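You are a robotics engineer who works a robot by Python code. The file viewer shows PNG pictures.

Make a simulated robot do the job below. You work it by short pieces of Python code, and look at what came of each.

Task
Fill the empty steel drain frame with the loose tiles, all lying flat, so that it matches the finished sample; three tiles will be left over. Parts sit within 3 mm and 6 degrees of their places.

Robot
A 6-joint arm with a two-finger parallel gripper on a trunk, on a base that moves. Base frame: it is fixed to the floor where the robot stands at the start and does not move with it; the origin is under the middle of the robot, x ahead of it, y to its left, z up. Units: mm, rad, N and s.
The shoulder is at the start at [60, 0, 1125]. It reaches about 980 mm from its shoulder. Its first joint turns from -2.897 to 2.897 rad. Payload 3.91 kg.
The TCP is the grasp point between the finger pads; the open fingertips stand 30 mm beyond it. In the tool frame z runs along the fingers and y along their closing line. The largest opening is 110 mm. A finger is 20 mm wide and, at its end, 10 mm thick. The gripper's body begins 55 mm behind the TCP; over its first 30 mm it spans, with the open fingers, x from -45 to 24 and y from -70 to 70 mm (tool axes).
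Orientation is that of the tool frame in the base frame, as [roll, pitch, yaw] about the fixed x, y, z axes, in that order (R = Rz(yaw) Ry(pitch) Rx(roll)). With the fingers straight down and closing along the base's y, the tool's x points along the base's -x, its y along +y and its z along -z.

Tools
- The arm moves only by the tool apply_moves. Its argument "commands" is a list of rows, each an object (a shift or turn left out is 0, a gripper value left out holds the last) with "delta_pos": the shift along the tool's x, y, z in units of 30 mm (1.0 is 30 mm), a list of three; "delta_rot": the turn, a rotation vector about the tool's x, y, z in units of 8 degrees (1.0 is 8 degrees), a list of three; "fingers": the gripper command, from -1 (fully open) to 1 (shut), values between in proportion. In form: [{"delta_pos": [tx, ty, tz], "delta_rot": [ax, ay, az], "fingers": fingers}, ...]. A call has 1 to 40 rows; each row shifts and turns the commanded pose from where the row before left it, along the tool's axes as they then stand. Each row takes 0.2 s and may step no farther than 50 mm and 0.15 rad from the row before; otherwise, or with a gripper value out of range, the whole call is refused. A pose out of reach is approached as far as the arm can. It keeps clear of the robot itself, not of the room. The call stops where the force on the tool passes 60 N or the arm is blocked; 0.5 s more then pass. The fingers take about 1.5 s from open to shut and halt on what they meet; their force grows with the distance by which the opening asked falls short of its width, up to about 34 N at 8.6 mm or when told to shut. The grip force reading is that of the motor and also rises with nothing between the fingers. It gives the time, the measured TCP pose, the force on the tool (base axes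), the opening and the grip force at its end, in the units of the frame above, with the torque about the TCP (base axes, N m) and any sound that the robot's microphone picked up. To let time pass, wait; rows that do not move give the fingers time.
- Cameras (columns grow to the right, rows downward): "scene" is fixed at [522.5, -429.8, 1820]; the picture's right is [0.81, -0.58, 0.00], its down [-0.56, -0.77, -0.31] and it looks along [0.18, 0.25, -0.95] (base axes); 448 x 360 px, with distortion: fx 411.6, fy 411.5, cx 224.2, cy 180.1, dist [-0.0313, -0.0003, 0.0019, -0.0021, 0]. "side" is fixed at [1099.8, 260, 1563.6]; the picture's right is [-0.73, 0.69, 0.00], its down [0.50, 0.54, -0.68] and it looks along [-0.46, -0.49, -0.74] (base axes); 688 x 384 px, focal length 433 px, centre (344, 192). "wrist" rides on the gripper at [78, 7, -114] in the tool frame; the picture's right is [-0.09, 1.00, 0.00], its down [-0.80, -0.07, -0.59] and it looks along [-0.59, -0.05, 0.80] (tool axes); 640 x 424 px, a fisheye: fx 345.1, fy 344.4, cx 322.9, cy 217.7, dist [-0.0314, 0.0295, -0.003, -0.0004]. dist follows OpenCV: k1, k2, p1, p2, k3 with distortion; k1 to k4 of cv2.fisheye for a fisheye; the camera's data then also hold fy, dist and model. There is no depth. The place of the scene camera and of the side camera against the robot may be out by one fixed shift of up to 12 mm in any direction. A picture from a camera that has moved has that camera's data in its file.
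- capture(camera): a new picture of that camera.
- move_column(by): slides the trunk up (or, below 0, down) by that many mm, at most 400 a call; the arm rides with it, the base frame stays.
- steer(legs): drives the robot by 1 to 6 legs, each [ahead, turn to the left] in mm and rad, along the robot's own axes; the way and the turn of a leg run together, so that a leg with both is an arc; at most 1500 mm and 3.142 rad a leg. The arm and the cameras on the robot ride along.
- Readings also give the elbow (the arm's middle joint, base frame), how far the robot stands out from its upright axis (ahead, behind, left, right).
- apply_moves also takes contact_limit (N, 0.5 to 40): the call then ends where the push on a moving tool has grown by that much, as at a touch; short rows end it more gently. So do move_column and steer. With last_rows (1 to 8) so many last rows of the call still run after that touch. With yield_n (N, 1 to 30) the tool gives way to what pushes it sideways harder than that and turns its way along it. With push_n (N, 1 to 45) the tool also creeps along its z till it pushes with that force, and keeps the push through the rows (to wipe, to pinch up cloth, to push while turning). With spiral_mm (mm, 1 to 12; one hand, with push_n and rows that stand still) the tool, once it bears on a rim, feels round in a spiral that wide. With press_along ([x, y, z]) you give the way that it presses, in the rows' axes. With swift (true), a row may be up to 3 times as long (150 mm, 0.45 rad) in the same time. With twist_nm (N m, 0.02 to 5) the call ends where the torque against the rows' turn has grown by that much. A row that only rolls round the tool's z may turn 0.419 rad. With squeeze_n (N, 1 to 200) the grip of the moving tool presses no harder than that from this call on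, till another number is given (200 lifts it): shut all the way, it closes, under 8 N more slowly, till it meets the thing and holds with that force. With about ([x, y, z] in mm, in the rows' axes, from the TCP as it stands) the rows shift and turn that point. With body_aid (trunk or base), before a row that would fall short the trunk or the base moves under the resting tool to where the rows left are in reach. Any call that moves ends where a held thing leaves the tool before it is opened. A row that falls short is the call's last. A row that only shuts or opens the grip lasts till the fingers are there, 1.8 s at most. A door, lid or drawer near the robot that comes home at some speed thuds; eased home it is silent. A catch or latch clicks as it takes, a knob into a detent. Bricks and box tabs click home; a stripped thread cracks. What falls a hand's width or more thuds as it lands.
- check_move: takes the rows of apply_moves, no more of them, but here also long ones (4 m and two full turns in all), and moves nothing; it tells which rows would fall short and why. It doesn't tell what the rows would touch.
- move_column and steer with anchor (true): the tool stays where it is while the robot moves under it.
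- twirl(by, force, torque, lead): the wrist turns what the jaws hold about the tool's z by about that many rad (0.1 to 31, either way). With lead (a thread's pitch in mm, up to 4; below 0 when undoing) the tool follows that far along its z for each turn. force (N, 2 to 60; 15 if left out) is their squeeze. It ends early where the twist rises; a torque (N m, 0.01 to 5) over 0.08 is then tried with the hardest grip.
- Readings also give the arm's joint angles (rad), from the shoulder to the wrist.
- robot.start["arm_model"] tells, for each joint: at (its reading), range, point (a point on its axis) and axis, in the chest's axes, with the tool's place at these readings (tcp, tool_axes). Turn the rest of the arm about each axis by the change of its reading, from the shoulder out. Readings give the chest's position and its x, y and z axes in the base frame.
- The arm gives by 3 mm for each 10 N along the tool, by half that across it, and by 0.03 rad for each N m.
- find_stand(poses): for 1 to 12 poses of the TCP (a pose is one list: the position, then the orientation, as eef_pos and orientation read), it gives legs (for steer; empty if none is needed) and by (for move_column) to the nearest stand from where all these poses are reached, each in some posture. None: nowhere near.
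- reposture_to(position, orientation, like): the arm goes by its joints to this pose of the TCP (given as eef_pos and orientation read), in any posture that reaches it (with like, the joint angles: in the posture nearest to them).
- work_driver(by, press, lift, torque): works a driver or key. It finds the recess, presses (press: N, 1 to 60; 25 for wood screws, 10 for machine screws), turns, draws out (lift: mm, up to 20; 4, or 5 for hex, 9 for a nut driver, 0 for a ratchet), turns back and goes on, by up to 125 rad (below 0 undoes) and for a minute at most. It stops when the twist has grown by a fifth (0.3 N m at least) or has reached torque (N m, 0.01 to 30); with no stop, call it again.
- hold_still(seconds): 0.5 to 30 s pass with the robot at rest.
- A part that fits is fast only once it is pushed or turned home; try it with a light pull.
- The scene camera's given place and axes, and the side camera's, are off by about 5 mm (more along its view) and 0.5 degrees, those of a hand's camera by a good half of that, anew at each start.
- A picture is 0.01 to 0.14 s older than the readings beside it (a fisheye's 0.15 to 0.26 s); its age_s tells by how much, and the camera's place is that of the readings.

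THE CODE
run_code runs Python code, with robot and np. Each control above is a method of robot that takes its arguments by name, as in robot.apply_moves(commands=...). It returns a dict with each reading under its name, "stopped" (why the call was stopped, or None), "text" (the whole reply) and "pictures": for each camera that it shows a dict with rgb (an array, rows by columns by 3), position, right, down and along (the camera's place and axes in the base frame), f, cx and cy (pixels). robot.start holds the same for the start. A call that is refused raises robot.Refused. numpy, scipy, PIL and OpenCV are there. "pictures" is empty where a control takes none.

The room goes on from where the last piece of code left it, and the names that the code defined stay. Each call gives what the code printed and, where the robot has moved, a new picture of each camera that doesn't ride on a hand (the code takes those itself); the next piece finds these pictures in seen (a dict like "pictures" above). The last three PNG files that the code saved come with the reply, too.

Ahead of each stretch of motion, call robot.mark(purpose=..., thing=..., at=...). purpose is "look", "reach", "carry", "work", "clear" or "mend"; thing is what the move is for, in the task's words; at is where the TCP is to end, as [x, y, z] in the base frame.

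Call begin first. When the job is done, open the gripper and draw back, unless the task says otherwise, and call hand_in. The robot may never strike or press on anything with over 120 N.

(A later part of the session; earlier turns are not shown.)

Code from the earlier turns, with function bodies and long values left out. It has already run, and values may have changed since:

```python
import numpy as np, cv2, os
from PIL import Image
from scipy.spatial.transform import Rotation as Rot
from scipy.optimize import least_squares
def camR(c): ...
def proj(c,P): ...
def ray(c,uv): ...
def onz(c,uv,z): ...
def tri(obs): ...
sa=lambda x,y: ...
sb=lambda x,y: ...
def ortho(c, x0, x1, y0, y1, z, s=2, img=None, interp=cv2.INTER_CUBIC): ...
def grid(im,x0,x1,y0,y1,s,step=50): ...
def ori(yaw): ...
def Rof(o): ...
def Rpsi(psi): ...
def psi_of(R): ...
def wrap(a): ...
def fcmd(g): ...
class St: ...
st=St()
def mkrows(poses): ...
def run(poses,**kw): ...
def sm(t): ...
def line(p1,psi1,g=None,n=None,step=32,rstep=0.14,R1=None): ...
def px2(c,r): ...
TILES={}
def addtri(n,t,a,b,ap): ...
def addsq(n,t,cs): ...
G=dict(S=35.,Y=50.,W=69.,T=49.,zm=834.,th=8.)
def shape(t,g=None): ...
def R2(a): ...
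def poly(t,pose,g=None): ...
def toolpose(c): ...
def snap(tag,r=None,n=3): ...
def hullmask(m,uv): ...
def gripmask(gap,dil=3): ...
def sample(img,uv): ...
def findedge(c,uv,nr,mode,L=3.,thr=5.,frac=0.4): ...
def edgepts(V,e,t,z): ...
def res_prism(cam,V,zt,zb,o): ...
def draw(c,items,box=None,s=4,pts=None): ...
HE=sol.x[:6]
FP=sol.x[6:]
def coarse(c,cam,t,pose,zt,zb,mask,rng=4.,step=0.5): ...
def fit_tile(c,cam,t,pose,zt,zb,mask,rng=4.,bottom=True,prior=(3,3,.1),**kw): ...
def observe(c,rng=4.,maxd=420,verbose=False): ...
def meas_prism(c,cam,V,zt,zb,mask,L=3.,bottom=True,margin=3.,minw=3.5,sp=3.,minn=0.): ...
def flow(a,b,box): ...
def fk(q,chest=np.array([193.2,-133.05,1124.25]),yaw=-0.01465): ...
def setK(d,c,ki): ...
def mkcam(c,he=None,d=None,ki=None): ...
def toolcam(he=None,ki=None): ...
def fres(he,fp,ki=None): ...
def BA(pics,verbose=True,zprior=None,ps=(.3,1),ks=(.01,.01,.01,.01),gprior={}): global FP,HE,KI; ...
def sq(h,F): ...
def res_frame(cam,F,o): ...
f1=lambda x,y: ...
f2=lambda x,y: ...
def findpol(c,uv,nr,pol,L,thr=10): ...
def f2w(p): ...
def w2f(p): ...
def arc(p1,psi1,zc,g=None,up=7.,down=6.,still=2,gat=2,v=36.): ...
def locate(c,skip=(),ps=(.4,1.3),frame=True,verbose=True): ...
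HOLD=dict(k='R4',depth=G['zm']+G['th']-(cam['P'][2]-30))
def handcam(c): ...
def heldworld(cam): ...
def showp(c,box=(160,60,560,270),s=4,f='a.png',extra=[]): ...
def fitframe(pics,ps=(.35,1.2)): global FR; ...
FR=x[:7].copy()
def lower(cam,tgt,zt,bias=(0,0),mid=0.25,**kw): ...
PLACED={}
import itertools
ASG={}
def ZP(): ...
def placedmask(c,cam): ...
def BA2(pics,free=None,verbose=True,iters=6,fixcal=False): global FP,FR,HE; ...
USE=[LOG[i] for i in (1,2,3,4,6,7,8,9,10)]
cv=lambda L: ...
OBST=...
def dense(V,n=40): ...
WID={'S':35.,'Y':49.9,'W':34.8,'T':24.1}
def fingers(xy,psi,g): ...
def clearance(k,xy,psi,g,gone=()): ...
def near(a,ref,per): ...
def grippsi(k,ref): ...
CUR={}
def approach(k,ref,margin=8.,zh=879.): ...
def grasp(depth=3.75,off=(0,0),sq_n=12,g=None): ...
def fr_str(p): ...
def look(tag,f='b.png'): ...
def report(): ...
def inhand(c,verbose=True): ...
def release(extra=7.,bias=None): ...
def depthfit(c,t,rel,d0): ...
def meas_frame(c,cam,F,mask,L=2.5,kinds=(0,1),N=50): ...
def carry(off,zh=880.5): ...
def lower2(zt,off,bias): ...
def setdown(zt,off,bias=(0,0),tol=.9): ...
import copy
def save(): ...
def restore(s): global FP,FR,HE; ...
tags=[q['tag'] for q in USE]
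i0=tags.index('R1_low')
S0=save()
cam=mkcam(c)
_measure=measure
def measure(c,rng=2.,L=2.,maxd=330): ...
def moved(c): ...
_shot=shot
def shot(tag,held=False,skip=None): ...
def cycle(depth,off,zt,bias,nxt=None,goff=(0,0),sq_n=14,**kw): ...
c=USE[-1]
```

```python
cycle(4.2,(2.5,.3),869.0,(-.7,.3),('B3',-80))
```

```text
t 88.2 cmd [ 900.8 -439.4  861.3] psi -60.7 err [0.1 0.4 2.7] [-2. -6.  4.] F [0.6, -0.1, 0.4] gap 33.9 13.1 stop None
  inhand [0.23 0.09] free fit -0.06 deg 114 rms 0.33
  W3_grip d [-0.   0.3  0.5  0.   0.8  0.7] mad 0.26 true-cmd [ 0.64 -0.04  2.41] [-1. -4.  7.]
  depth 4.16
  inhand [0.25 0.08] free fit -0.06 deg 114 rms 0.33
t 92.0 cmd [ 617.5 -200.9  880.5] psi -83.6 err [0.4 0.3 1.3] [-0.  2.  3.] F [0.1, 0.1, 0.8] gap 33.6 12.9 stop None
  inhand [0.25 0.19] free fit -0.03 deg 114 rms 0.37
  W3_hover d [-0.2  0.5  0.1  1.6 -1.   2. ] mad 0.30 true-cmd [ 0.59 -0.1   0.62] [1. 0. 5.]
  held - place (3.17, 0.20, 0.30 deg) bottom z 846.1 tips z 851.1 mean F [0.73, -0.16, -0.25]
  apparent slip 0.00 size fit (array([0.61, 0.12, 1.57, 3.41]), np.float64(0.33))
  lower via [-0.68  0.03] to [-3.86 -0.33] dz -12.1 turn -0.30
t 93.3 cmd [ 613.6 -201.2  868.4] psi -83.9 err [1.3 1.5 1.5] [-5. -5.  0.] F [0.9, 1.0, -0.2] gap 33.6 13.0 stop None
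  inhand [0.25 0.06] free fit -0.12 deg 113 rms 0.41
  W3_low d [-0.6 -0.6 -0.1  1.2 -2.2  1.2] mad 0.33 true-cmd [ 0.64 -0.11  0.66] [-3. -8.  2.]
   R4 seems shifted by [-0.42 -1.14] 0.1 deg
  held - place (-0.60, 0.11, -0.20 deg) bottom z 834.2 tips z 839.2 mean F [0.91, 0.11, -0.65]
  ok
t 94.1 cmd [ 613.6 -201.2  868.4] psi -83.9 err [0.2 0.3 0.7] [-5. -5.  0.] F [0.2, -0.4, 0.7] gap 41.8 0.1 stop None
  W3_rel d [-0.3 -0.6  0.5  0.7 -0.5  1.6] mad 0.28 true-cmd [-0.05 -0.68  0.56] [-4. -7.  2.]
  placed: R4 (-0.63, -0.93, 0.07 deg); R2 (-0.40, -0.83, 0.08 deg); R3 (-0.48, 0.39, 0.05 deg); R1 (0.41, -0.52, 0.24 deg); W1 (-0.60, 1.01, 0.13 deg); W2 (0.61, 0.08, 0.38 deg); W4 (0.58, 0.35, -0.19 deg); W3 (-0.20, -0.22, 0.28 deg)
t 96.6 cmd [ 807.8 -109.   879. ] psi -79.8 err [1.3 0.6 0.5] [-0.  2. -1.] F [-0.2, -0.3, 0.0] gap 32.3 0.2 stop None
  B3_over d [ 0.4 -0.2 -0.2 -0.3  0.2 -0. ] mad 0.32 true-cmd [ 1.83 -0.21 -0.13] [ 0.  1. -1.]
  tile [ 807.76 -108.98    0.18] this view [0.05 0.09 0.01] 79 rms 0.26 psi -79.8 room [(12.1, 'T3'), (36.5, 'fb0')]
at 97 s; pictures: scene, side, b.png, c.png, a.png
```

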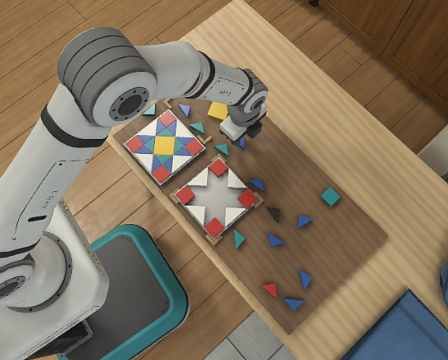

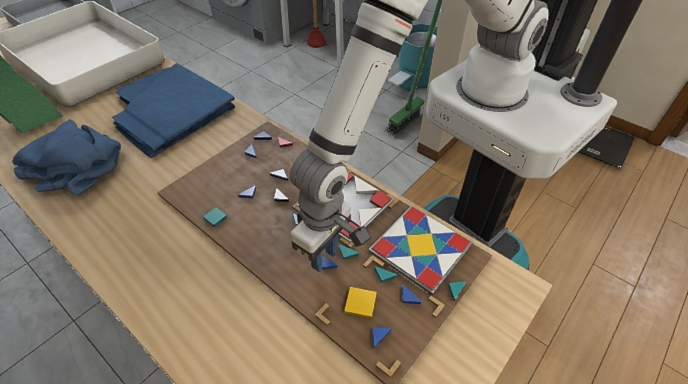

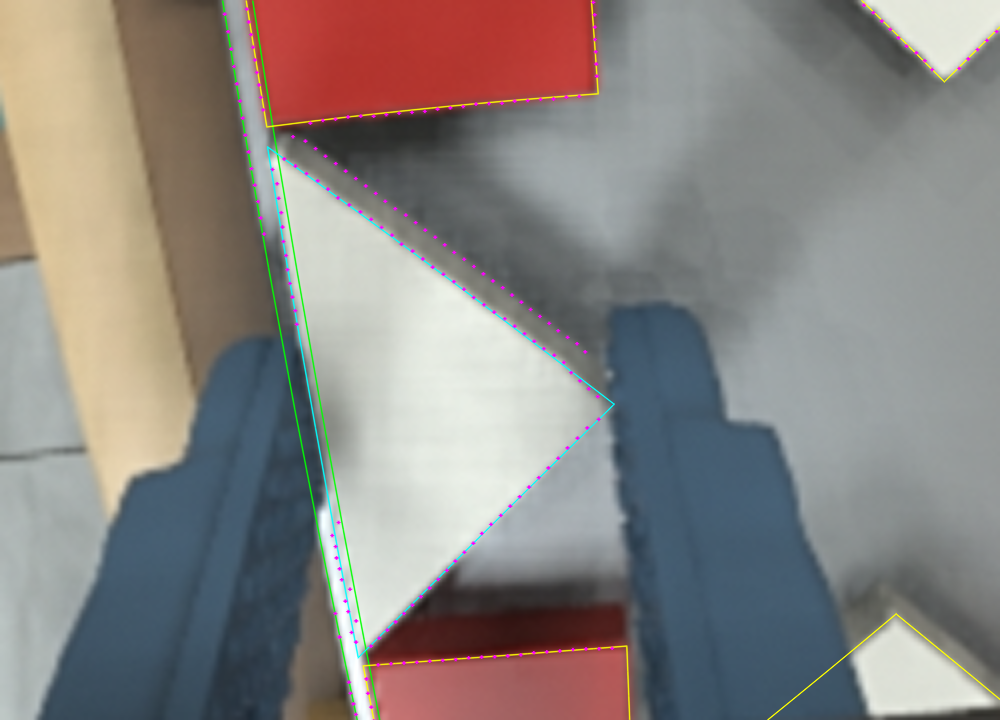

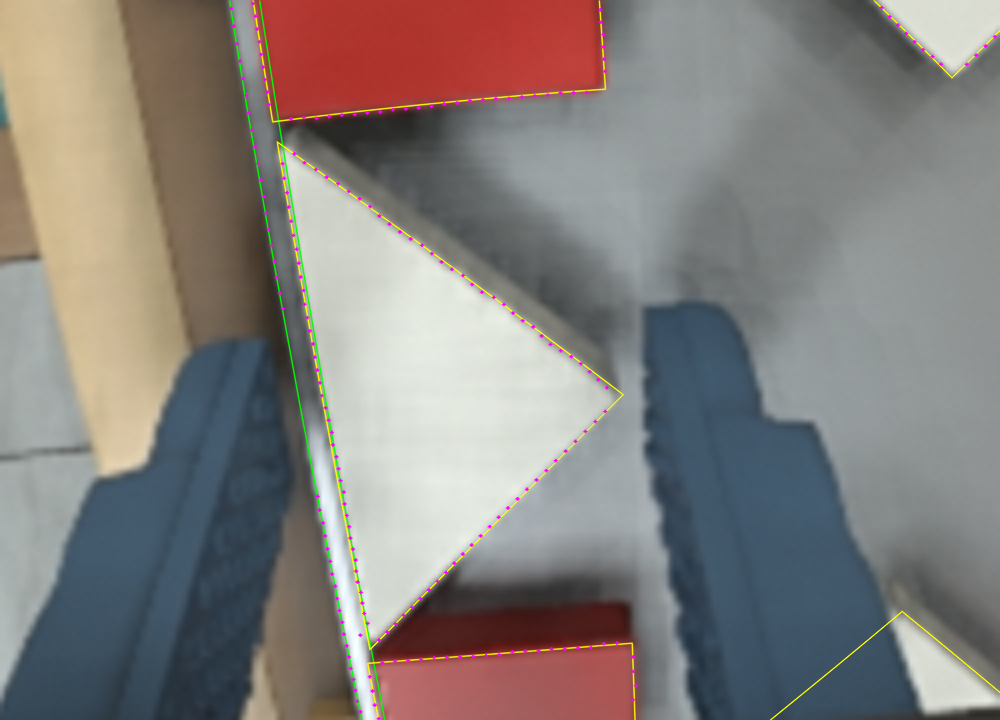

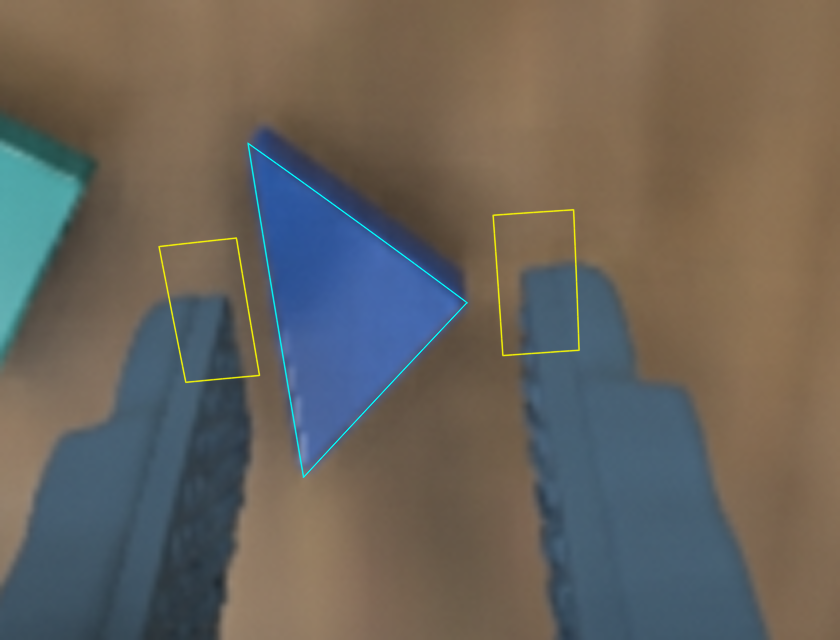

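```python
for q in USE:
    if q.get('placed'):
        po=q['po'];cam=mkcam(q);mask=q.get('mask',gripmask(q['gap']))
        for k in ('R2','R4'):
            if k in q['placed'] and k not in po and np.linalg.norm(PLACED[k]['pose'][:2]-cam['P'][:2])<88:
                T=PLACED[k];o=meas_prism(q,cam,poly('S',f2w(T['tgt'])),ZP(),FR[6],mask,2.5,bottom=False)
                if len(o)>5: po[k]=o
for k in ('R2','R4'): PLACED[k]['p0']=f2w(PLACED[k]['tgt'])
BA2(USE);report()
for q in USE:
    if not q['tag'].endswith('rel'): continue
    cam=mkcam(q)
    for k in q['po']:
        T=PLACED[k];V=poly(T['t'],T['pose']);o=meas_prism(q,cam,V,ZP(),FR[6],gripmask(q['gap']),2.5,bottom=True)
        if not len(o): continue
        e=res_prism(cam,V,ZP(),FR[6],o);s=''
        for j in range(len(V)):
            a,b=V[j],V[(j+1)%len(V)];d=(b-a)/np.linalg.norm(b-a);vis=np.array([d[1],-d[0]])@(cam['position'][:2]-a)
            for top in (1,0):
                m=(o[:,0]==j)&(o[:,2]==top)
                if m.sum()>4: s+=' %s%d[%d]:%.1f'%('T' if top else 'b',j,vis,-np.median(e[m]))
        print(q['tag'],k,s)
```

```text
HE [-2.41  3.76  1.15 -0.75 -0.91  0.12] FP [ 1.16  9.48 30.34] {'S': 35.0, 'Y': 50.04, 'W': 69.49, 'T': 47.78, 'zm': 828.71, 'th': 9.13, 'bias': 0.01, 'thp': 9.13} 
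FR [ 668.991 -195.677    0.112   75.275   72.076  837.861  832.832] mad 0.28 18430
  placed: R4 (-0.24, -0.06, -0.32 deg); R2 (-0.41, -0.14, 0.36 deg); R3 (-0.41, 0.50, 0.03 deg); R1 (0.32, -0.43, 0.26 deg); W1 (-0.87, 0.91, 0.15 deg); W2 (0.59, 0.17, 0.37 deg); W4 (0.56, 0.55, -0.14 deg); W3 (-0.12, 0.12, 0.29 deg)
R4_rel R4  T0[-6]:0.1 T1[58]:0.3 b1[58]:-2.4 T2[-28]:-0.6 T3[-93]:-0.2
R2_rel R2  T0[-7]:-1.1 T1[58]:0.1 b1[58]:-0.8 T2[-27]:0.0 T3[-93]:-0.4
R3_rel R3  T0[59]:-0.2 b0[59]:2.4 T1[-27]:-0.2 T2[-94]:-0.1 T3[-7]:-0.6
R1_rel R1  T0[-6]:-0.6 T1[60]:0.4 b1[60]:-0.3 T2[-28]:-0.5 T3[-95]:-0.6
W1_rel W1  T0[49]:-0.1 b0[49]:-0.6 T1[-27]:-0.1 T2[-59]:-0.1
W1_rel R2  T1[-5]:0.3 T2[114]:-0.1 b2[114]:-0.1 T3[-29]:-0.6
W1_rel R4  T0[-6]:-0.1 T1[6]:-0.0 T2[-28]:-0.9 T3[-41]:0.2
W2_rel R3  T0[-6]:-0.0 T1[3]:0.8 T2[-28]:-0.0 T3[-38]:0.2
W2_rel R1  T0[-5]:-0.0 T1[112]:0.1 b1[112]:0.0 T2[-29]:0.3
W2_rel W2  T0[-73]:-0.2 T1[-6]:-0.1 T2[33]:0.0 b2[33]:-0.1
W4_rel R2  T1[113]:-0.5 b1[113]:0.0
W4_rel R1  T0[5]:0.2 T1[-28]:-0.0 T2[-40]:0.3 T3[-6]:0.6
W4_rel W2  T0[18]:-0.1 T1[4]:-0.1 T2[-74]:-0.2
W4_rel W4  T0[-73]:-0.1 T1[-6]:-0.2 T2[34]:-0.2 b2[34]:-0.5
W3_rel R4  T0[114]:-0.6 b0[114]:-0.2
W3_rel R3  T0[5]:0.4 T1[-26]:-0.1 T2[-40]:0.4 T3[-8]:0.0
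W3_rel W2  T0[-61]:0.0 T1[6]:0.1 T2[3]:0.0
W3_rel W3  T0[48]:-0.4 b0[48]:-0.7 T1[-26]:-0.3 T2[-60]:-0.2
at 97 s; pictures: none, as the robot has not moved
```

```python
def moved(c):
    cam=mkcam(c);ch=False
    for k,o in c['po'].items():
        T=PLACED[k];cnt=np.bincount(o[:,0].astype(int),minlength=4)
        if np.linalg.norm(T['pose'][:2]-cam['P'][:2])>55: continue
        if (T['t'] in 'SY' and min(cnt[0]+cnt[2],cnt[1]+cnt[3])<9) or (T['t'] in 'WT' and (cnt>=7).sum()<2): continue
        s=least_squares(lambda x:np.r_[res_prism(cam,poly(T['t'],x),ZP(),FR[6],o),(x-T['pose'])/[1.5,1.5,.03]],T['pose'],loss='soft_l1',f_scale=.3,x_scale=[1,1,.05])
        d=s.x-T['pose']
        if np.hypot(*d[:2])>.5 or abs(d[2])>.025:
            print('  ',k,'seems shifted by',(R2(-FR[2])@d[:2]).round(2),'%.1f deg'%np.degrees(d[2]));ch=True;T['pose']=s.x;T['p0']=s.x.copy()
            for q in USE[:-1]: q.get('po',{}).pop(k,None)
    return ch
NOM=dict(S=35.,Y=49.9,W=69.6,T=48.3)
def sep(A,Bq):
    best=-1e9
    for P,Q in ((A,Bq),(Bq,A)):
        for i in range(len(P)):
            d=P[(i+1)%len(P)]-P[i];n=np.array([d[1],-d[0]])/np.linalg.norm(d);best=max(best,((Q-P[i])@n).min())
    return best
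def gaps(t,p,lim=4.5):
    A=poly(t,p,NOM);out={k:round(float(sep(A,poly(T['t'],w2f(T['pose']),NOM))),2) for k,T in PLACED.items()}
    out['rim']=round(float(72.2-np.abs(A).max()),2)
    return {k:v for k,v in out.items() if v<lim}
def plan(k,gap=.6,back=3.5,cap=1.3):
    tg=ASG[k];t=TILES[k]['t'];nb=[n for n,T in PLACED.items() if np.linalg.norm(T['tgt'][:2]-tg[:2])<(36 if k[0]=='B' else 27) and (n[0] in 'RW' if k[0]=='B' else n[0]=='B')]
    s=least_squares(lambda x:np.r_[[sep(poly(t,tg+np.r_[x,0],NOM),poly(PLACED[n]['t'],w2f(PLACED[n]['pose']),NOM))-gap for n in nb],x*.15],[0,0]);b=s.x*min(1,cap/np.linalg.norm(s.x))
    if k[0]=='B':
        V=poly(t,tg,NOM);i=1+np.argmax(np.abs(V[1:]).max(1));u=sum((V[j]-V[i])/np.linalg.norm(V[j]-V[i]) for j in range(3) if j!=i)
    else: u=-tg[:2]
    off=b+back*u/np.linalg.norm(u)
    print('  plan',k,nb,'bias',b.round(2),gaps(t,tg+np.r_[b,0]),'off',off.round(2),gaps(t,tg+np.r_[off,0]))
    return off,b
WID['T']=24.2
off,bias=plan('B3',back=4)
gap=grasp(3.7,sq_n=14)
if abs(gap-23.3)<1.3 and HOLD['depth']>2.2: c,cam=carry(off)
```

```text
plan B3 ['R3', 'W3'] bias [-1.1  0.7] {'R3': 0.83, 'W3': 0.71, 'rim': 0.42} off [ 2.6  -0.83] {'R3': 2.36, 'W3': 2.23, 'rim': 4.11}
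t 98.6 cmd [ 806.  -108.7  864.3] psi -79.7 err [0.4 0.2 0.7] [-3. -3.  5.] F [-0.8, 0.5, 0.6] gap 23.4 13.3 stop None
  inhand [-0.46  0.17] free fit -0.24 deg 70 rms 0.37
  B3_grip d [ 0.3  0.6  0.1 -0.1  0.4  0.4] mad 0.31 true-cmd [ 1.14 -0.31  0.34] [-4. -4.  4.]
  depth 3.23
  inhand [-0.24  0.16] free fit -0.20 deg 69 rms 0.37
t 101.2 cmd [ 624.  -174.8  880.5] psi -38.5 err [1.2 1.1 0.5] [-5. -1. -2.] F [0.1, 0.6, 0.0] gap 23.4 12.9 stop None
  inhand [-0.26  0.14] free fit -0.32 deg 68 rms 0.58
  B3_hover d [ 0.2 -0.5 -0.6 -0.7 -1.3  0.8] mad 0.31 true-cmd [ 1.84  0.24 -0.1 ] [-5. -2. -1.]
  held - place (4.47, -0.98, -0.07 deg) bottom z 844.5 tips z 850.4 mean F [0.21, -0.55, 0.06]
  apparent slip -0.04 size fit (array([-0.35,  0.17,  1.57,  3.47]), np.float64(0.59))
at 101 s; pictures: scene, side, b.png
```

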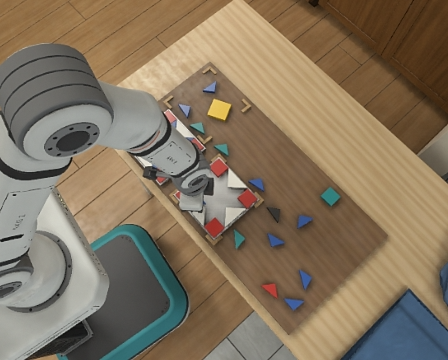

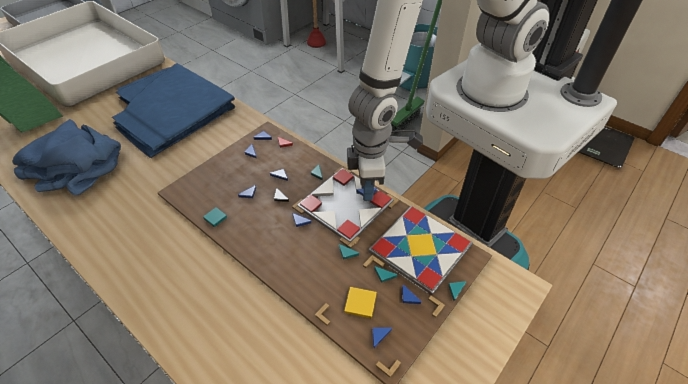

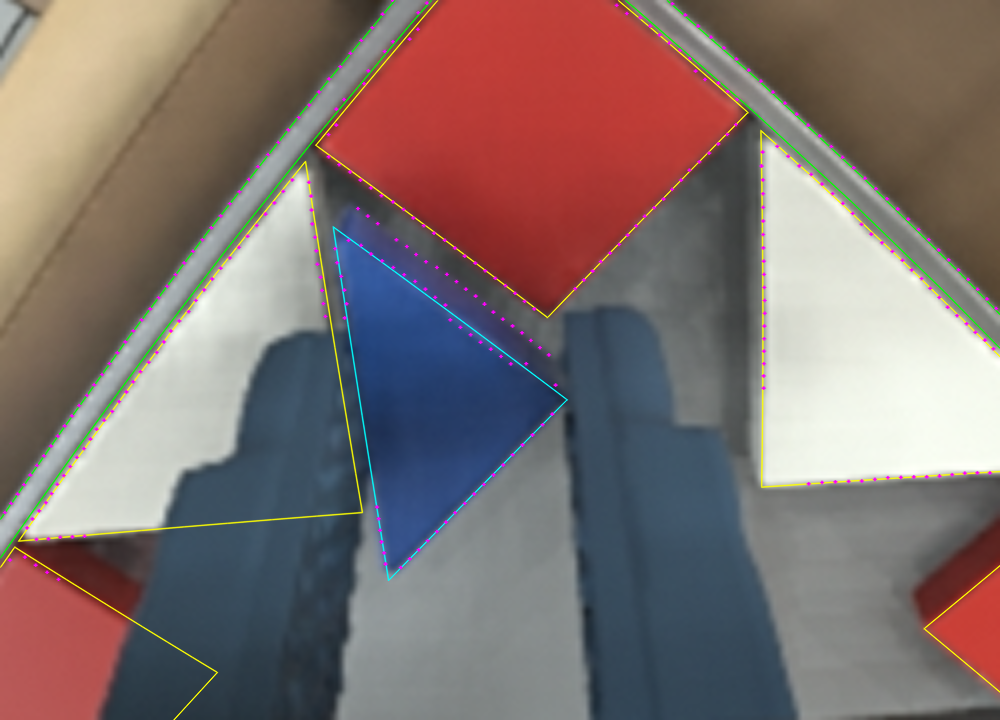

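```python
st.p=st.p+[.9,-.1,.1]
print(ZP())
if setdown(873.0,off,bias): release()
```

```text
841.9475124020147
  lower via [-1.88 -0.06] to [-5.72  1.05] dz -7.4 turn 0.07
t 102.5 cmd [ 619.1 -173.8  873.2] psi -38.5 err [0.3 0.5 0.7] [-4. -3.  5.] F [-0.4, 0.0, 0.5] gap 23.4 13.3 stop None
  inhand [ 0.07 -0.23] free fit -0.57 deg 64 rms 0.62
  B3_low d [ 0.2 -0.3 -0.3 -0.5 -0.3  1.1] mad 0.28 true-cmd [ 0.77  0.01 -0.01] [-5. -2.  6.]
  held - place (-1.32, -0.11, 0.36 deg) bottom z 837.3 tips z 843.2 mean F [-0.71, 0.08, 0.16]
  ok
t 103.3 cmd [ 619.1 -173.8  873.2] psi -38.5 err [0.3 0.7 0.2] [-4. -3.  5.] F [-0.3, 0.0, -0.7] gap 31.2 0.1 stop None
  B3_rel d [ 0.2 -0.3 -0.3 -0.4 -0.9  0.7] mad 0.32 true-cmd [ 0.82  0.16 -0.46] [-5. -2.  6.]
  placed: R4 (-0.21, 0.24, -0.19 deg); R2 (-0.41, -0.10, 0.21 deg); R3 (-0.39, 0.45, 0.04 deg); R1 (0.35, -0.45, 0.25 deg); W1 (-0.86, 0.90, 0.14 deg); W2 (0.63, 0.14, 0.36 deg); W4 (0.58, 0.55, -0.13 deg); W3 (-0.26, -0.16, -0.13 deg); B3 (-1.59, -0.36, 0.11 deg)
at 103 s; pictures: scene, side, b.png, c.png
```

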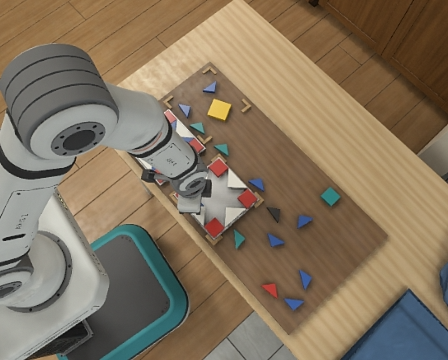

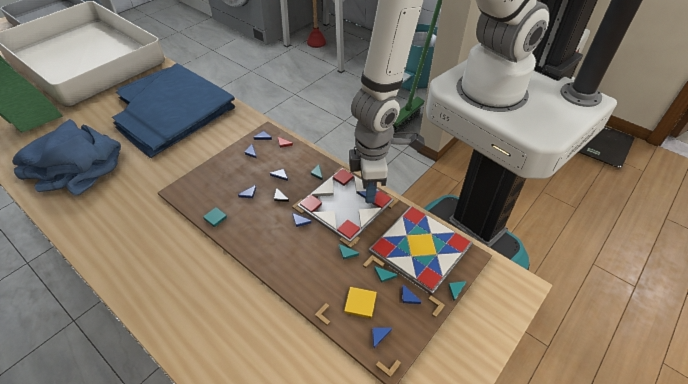

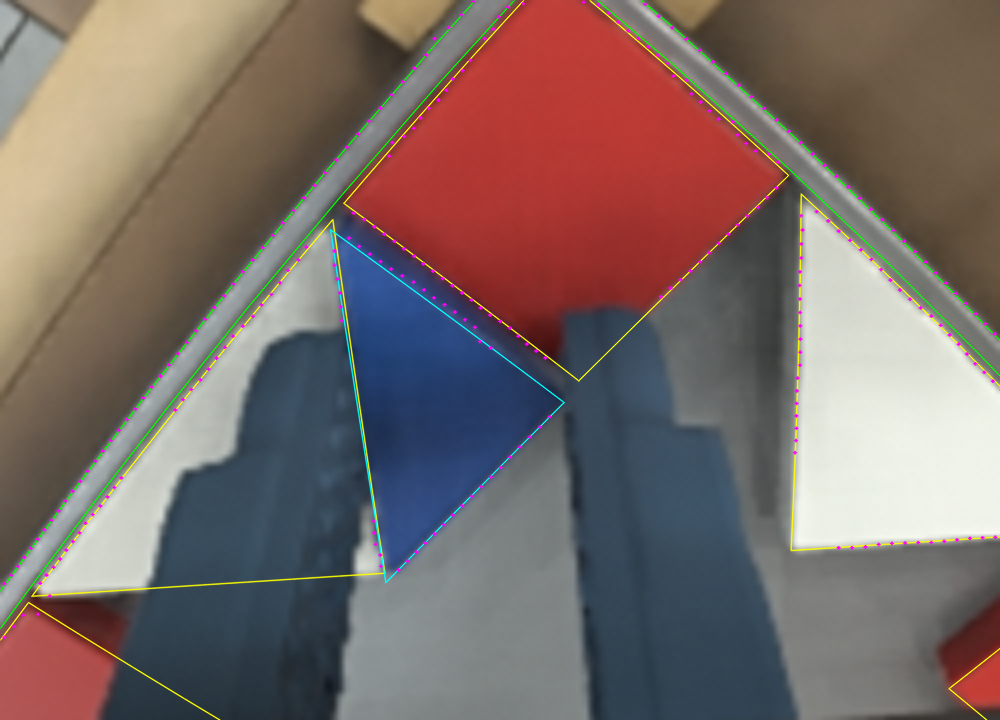

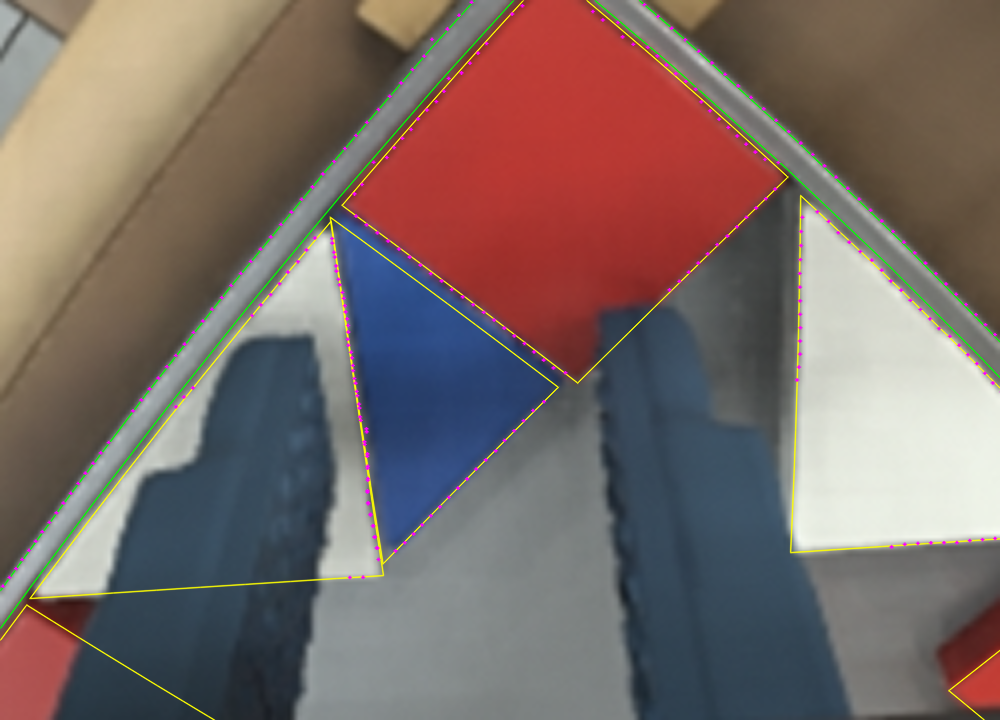

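```python
def brk(x,su,sv):
    h,l=x[0],x[1];V=np.array([(h,h),(l,h),(l,75.5),(75.5,75.5),(75.5,l),(h,l)])*[su,sv]
    if su*sv<0: V=V[[0,5,4,3,2,1]]
    return V@R2(FR[2]).T+FR[:2]
xb=np.array([83.5,53.,833.])
for L in (3.,2.5,2.):
    O=[]
    for q in USE:
        cam=mkcam(q);m=q.get('mask',gripmask(q['gap']))
        fm=np.zeros_like(m);hullmask(fm,proj(cam,[[*v,z] for v in dense(sq(75.3,FR))[::20] for z in (FR[5],)]));m=m|cv2.dilate(fm|placedmask(q,cam),np.ones((7,7),np.uint8))
        for su,sv in itertools.product((1,-1),(1,-1)):
            V=brk(xb,su,sv)
            if np.linalg.norm(V[0]-cam['P'][:2])>110 or cam['P'][2]>900: continue
            o=meas_prism(q,cam,V,xb[2],G['zm'],m,L,bottom=False,minn=2.5)
            o=o[np.isin(o[:,0],(0,1,4,5))]
            if len(o)>4: O.append((cam,su,sv,o))
    s=least_squares(lambda x:np.concatenate([res_prism(cam,brk(x,su,sv),x[2],0,o) for cam,su,sv,o in O]),xb,loss='soft_l1',f_scale=.3);xb=s.x;print(xb,len(s.fun),1.48*np.median(np.abs(s.fun)))
for i,(su,sv) in enumerate(itertools.product((1,-1),(1,-1))): OBST['fb%d'%i]=brk(xb,su,sv)
OBST['frame']=sq(75.3,FR)
print('corner height above mat',xb[2]-G['zm'])
for k in ('B4','T3','T2','T1'):
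    T=TILES[k]
    for g in (30,28,26.5): print(k,g,clearance(k,T['pose'][:2],T['pose'][2]+np.pi/2,g),T['sd'].round(2))
q=[q for q in USE if q['tag']=='W3_low'][0]
```

```text
[ 83.6109  53.9574 833.8174] 786 0.5216061711700201
[ 83.5987  53.9804 833.7947] 795 0.4546950773158607
[ 83.5985  53.9883 833.7939] 792 0.4539458683071226
corner height above mat 5.07766609787609
B4 30 [(-2.1, 'fb1'), (2.2, 'frame')] [0.09 0.1  0.  ]
B4 28 [(-1.1, 'fb1'), (3.2, 'frame')] [0.09 0.1  0.  ]
B4 26.5 [(-0.3, 'fb1'), (3.9, 'frame')] [0.09 0.1  0.  ]
T3 30 [(-4.8, 'fb0'), (3.2, 'frame')] [0.09 0.1  0.  ]
T3 28 [(-5.0, 'fb0'), (4.2, 'frame')] [0.09 0.1  0.  ]
T3 26.5 [(-5.0, 'fb0'), (4.9, 'frame')] [0.09 0.1  0.  ]
T2 30 [(-0.0, 'D'), (1.4, 'sample')] [0.13 0.15 0.  ]
T2 28 [(0.2, 'D'), (2.4, 'sample')] [0.13 0.15 0.  ]
T2 26.5 [(0.3, 'D'), (3.1, 'sample')] [0.13 0.15 0.  ]
T1 30 [(-2.3, 'sample'), (31.5, 'C')] [0.97 0.58 0.05]
T1 28 [(-1.4, 'sample'), (31.6, 'C')] [0.97 0.58 0.05]
T1 26.5 [(-0.7, 'sample'), (31.6, 'C')] [0.97 0.58 0.05]
at 103 s; pictures: none, as the robot has not moved
```

```python
approach('B4',-70,margin=6)
T=TILES['B4'];psi=grippsi('B4',CUR['psi']);c=USE[-1];cam=mkcam(c)
for ox in (0,-3,-4,-5):
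    for oy in (0,1): print(ox,oy,clearance('B4',CUR['pose'][:2]+R2(psi)@[ox,oy],psi,30.2))
it=[(cam,poly('T',CUR['pose']),G['zm']+G['th'],(0,255,255)),(cam,OBST['fb1'],833.8,(0,255,0)),(cam,OBST['frame'],FR[5],(0,255,0))]+[(cam,V,833.8,(255,255,0)) for V in fingers(CUR['pose'][:2]+R2(psi)@[-4,1],psi,30.2)]
Image.fromarray(draw(c,it,(220,80,430,240),4)).save('a.png')
```

```text
t 105.6 cmd [ 777.1 -225.3  879. ] psi -69.9 err [ 0.6 -0.6  2.7] [-0.  1.  4.] F [0.5, -0.5, 0.3] gap 30.3 0.1 stop None
  B4_over d [-0.7  0.4  0.4  0.6  0.2  0.2] mad 0.34 true-cmd [ 0.27 -0.56  1.72] [1. 1. 4.]
  tile [ 777.1  -225.3     0.35] this view [-0.03  0.06  0.  ] 78 rms 0.28 psi -69.9 room [(-2.2, 'fb1'), (2.1, 'frame')]
0 0 [(-2.2, 'fb1'), (2.1, 'frame')]
0 1 [(-1.2, 'fb1'), (3.1, 'frame')]
-3 0 [(-0.1, 'fb1'), (1.4, 'frame')]
-3 1 [(0.1, 'fb1'), (2.4, 'frame')]
-4 0 [(0.8, 'fb1'), (1.1, 'frame')]
-4 1 [(1.0, 'fb1'), (2.1, 'frame')]
-5 0 [(0.9, 'frame'), (1.8, 'fb1')]
-5 1 [(1.9, 'frame'), (2.0, 'fb1')]
at 106 s; pictures: scene, side, a.png
```

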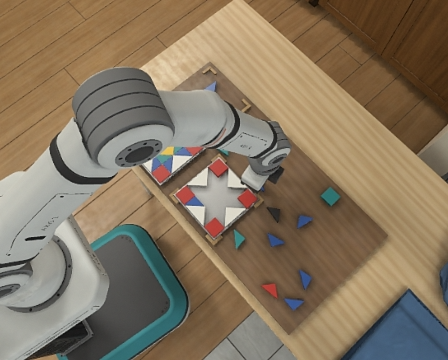

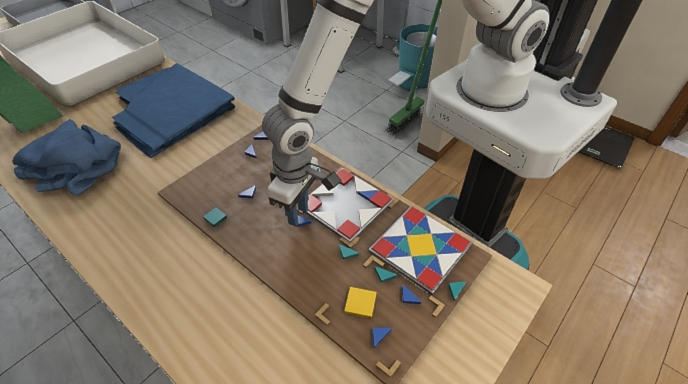

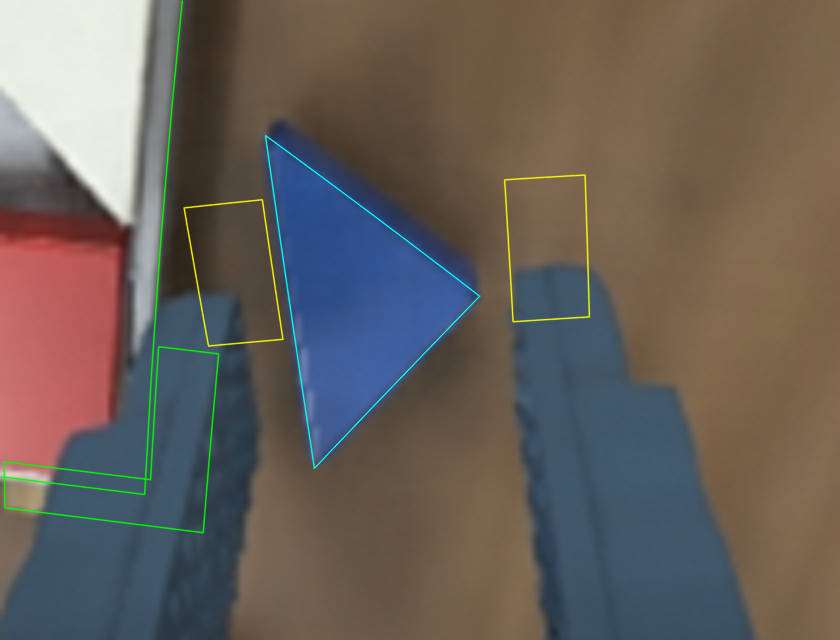

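```python
def grasp(depth=3.75,off=(0,0),sq_n=14,g=None,guard=None):
    k=CUR['k'];T=TILES[k];cam=CUR['cam'];p=CUR['pose'];psi=grippsi(k,CUR['psi'])
    tg=np.r_[p[:2]+R2(psi)@np.array(off,float),G['zm']+G['th']-depth+30];d=tg-cam['P'];R=Rot.from_euler('z',wrap(psi-psi_of(cam['R']))).as_matrix()@st.R;p0=st.p.copy()
    P=[(p0+d*[.8,.8,.3],R,g),(p0+d*[1,1,.7],R,None),(p0+d,R,None),(p0+d,R,None)]
    if guard:
        P[0]=(p0+d*[1,1,.3],R,g);P[1]=(p0+d*[1,1,.65],R,None)
        r=run(P,contact_limit=guard)
        if r['stopped']: raise RuntimeError('touched')
        P=[]
    r=run(P+[(p0+d,R,0)],squeeze_n=sq_n)
    T['at']='hand';HOLD.clear();HOLD.update(k=k,depth=depth,a=near(0,wrap(T['pose'][2]-psi),np.pi/2),rel=np.array([-off[0],0,0.]))
    c,cam=shot(k+'_grip',held=True)
    HOLD['depth']=G['zm']+G['th']-(cam['P'][2]-30);print('  depth %.2f'%HOLD['depth']);inhand(c)
    return r['finger_gap']
def small(nxt=None,depth=3.7,goff=(0,0),guard=None,zt=873.0,pk={},**kw):
    k=CUR['k'];off,bias=plan(k,**{**dict(gap=.75,back=4 if k[0]=='B' else 2.6,cap=.8),**pk});CUR['ob']=(off,bias)
    gap=grasp(depth,off=goff,guard=guard)
    if abs(gap-23.4)>1.2 or HOLD['depth']<2.2 or HOLD['depth']>5.2: print('CHECK GRIP');return
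    carry(off);e=w2f(CUR['hw'])-CUR['tgt']
    if abs(CUR['slip'])>.9 or np.hypot(*(e[:2]-off))>3 or abs(wrap(e[2]))>.04: print('CHECK HOLD');return
    if setdown(zt,off,bias,tol=1.1):
        release()
        if nxt: approach(*nxt,**kw)
small(('B8',-42),depth=3.6,goff=(-4,1.2),guard=4)
```

```text
plan B4 ['R2', 'W1'] bias [-0.2  -0.03] {'R2': 0.75, 'W1': 0.75, 'rim': 1.48} off [-1.73  3.66] {'R2': 2.28, 'W1': 2.29}
t 106.9 cmd [ 776.5 -220.5  862.5] psi -70.1 err [-0.2 -0.4  0.5] [-1.  2. -1.] F [0.6, -0.7, -0.2] gap 30.3 0.1 stop None
t 107.8 cmd [ 776.5 -220.5  862.5] psi -70.1 err [ 0.2 -0.2  0.6] [-8. -8. -2.] F [-0.3, -0.6, 0.0] gap 23.3 12.1 stop None
  inhand [4.51 0.06] free fit -0.79 deg 65 rms 0.42
  B4_grip d [ 0.2 -0.1  0.7  0.1  0.6 -1.3] mad 0.44 true-cmd [ 0.38 -0.88  0.67] [-7. -6. -3.]
  depth 4.64
  inhand [3.94 0.1 ] free fit -0.54 deg 65 rms 0.41
t 110.1 cmd [ 695.4 -231.6  880.5] psi -38.5 err [0.1 1.1 0.9] [ 1. -2. -0.] F [-0.1, 0.4, 0.8] gap 23.3 12.3 stop None
  inhand [ 4.03 -0.08] free fit 0.29 deg 57 rms 0.61
  B4_hover d [-0.  -0.7  0.1 -0.7  1.2  1.5] mad 0.26 true-cmd [ 0.74 -0.12  0.67] [-0.  1.  1.]
  held - place (-1.11, 3.25, 0.28 deg) bottom z 846.7 tips z 851.2 mean F [-0.37, 0.13, -0.34]
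  apparent slip 0.19 size fit (array([ 2.24, -0.07,  1.58,  7.61]), np.float64(0.48))
  lower via [-0.67  0.35] to [ 1.26 -3.16] dz -8.2 turn -0.28
t 111.4 cmd [ 696.7 -234.8  872.3] psi -38.8 err [-0.8  1.9  0.2] [ 1. -1.  5.] F [0.0, -0.6, -0.8] gap 23.3 11.7 stop None
  inhand [ 3.98 -0.03] free fit -0.20 deg 52 rms 0.67
  B4_low d [-0.5 -0.4  0.  -0.3  0.8 -0.7] mad 0.24 true-cmd [-0.36  0.5   0.26] [0. 1. 5.]
  held - place (-1.27, 0.79, 0.06 deg) bottom z 838.1 tips z 842.6 mean F [-0.11, -0.06, 0.0]
  NOT OK
at 111 s; pictures: scene, side, b.png
```

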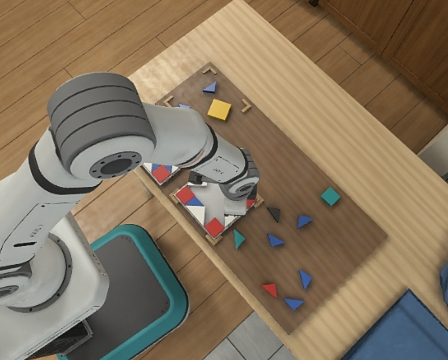

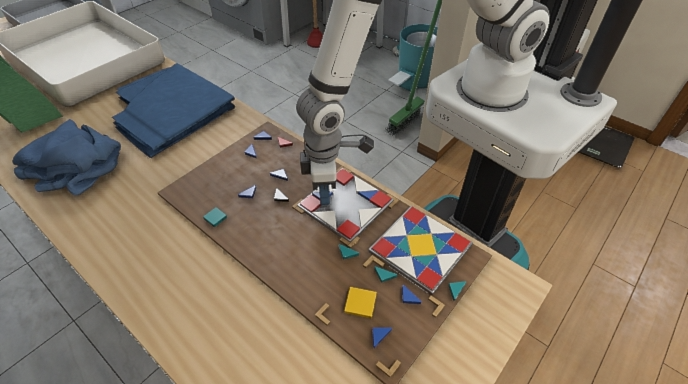

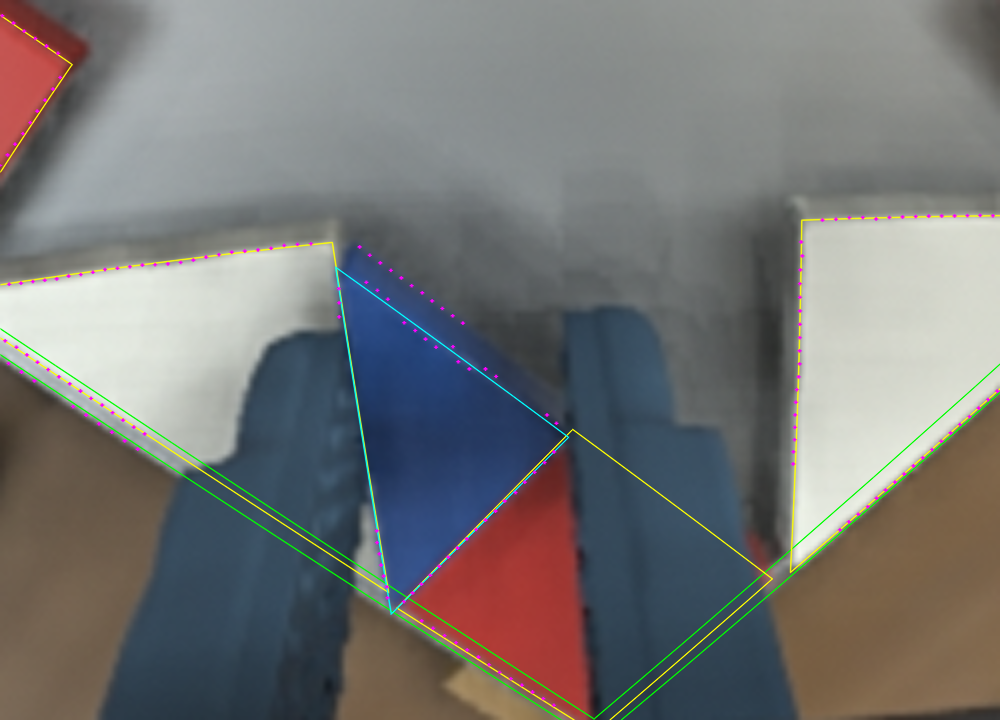

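```python
def finish(bias,over=.5,dz=0):
    d=(f2w(CUR['tgt']+np.r_[bias,0])-CUR['hw'])[:2];d=np.r_[d*(1+over/np.linalg.norm(d)),dz];print('  finish',d.round(2))
    e=st.p+d;run([(e,st.R,None)]*3);look(HOLD['k']+'2_low')
    return w2f(CUR['hw'])-CUR['tgt']
e=finish((-.2,-.2),.4)
if np.hypot(*e[:2])<1.1:
    release();approach('B8',-42)
```

```text
finish [ 1.49 -1.1   0.  ]
t 112.1 cmd [ 698.2 -235.9  872.3] psi -38.8 err [0.5 0.5 1.8] [ 1. -1.  5.] F [0.4, -0.5, 0.0] gap 23.3 12.4 stop None
  inhand [4.05 0.03] free fit -0.20 deg 47 rms 0.69
  B42_low d [-0.   0.2  0.2 -0.7  1.1 -0. ] mad 0.24 true-cmd [0.58 0.29 1.16] [1. 1. 5.]
  held - place (1.09, -0.78, 0.07 deg) bottom z 839.0 tips z 843.5 mean F [-0.36, 0.02, -0.13]
at 112 s; pictures: scene, side, b.png
```

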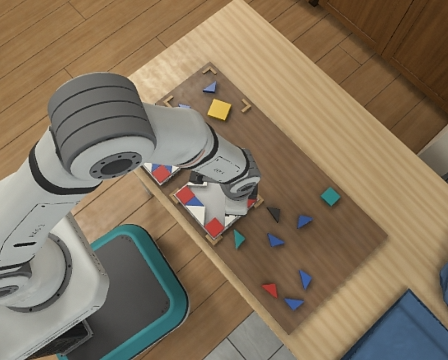

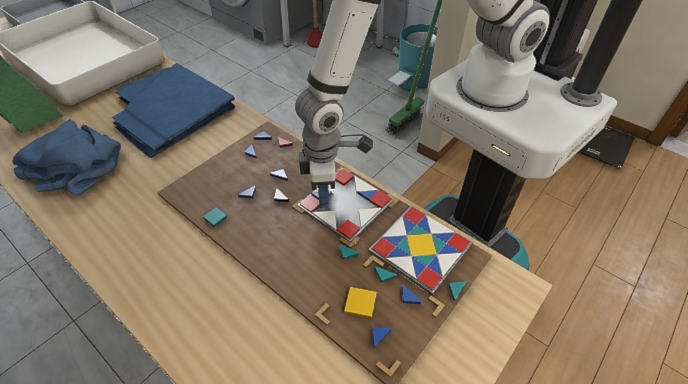

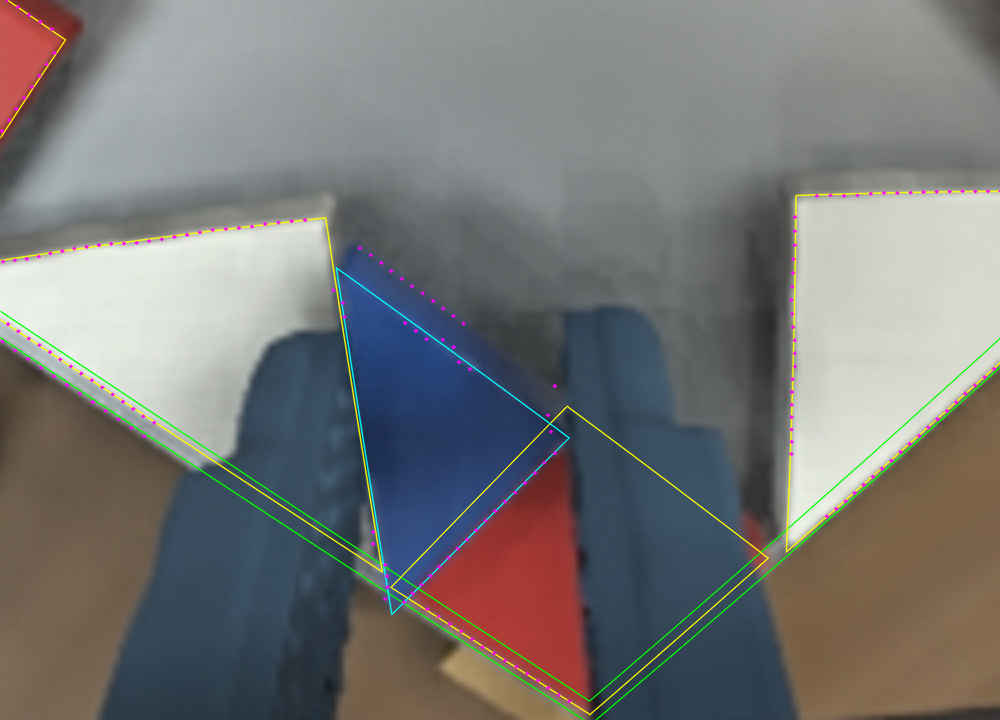

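```python
release()
```

```text
t 112.9 cmd [ 698.2 -235.9  872.3] psi -38.8 err [0.4 0.7 1.6] [-4. -4.  4.] F [0.4, 0.2, 0.2] gap 31.3 0.0 stop None
  B4_rel d [-0.2 -0.5  0.   0.1  0.8  0.2] mad 0.31 true-cmd [0.84 0.44 0.83] [-4. -3.  4.]
  placed: R4 (-0.28, 0.21, -0.04 deg); R2 (-0.29, -0.08, 0.66 deg); R3 (-0.36, 0.44, 0.00 deg); R1 (0.39, -0.45, 0.26 deg); W1 (-0.88, 0.89, 0.06 deg); W2 (0.69, 0.13, 0.35 deg); W4 (0.68, 0.62, -0.11 deg); W3 (-0.20, -0.05, 0.08 deg); B3 (-1.56, -0.39, 0.09 deg); B4 (1.10, -0.11, 0.03 deg)
at 113 s; pictures: scene, side, c.png
```

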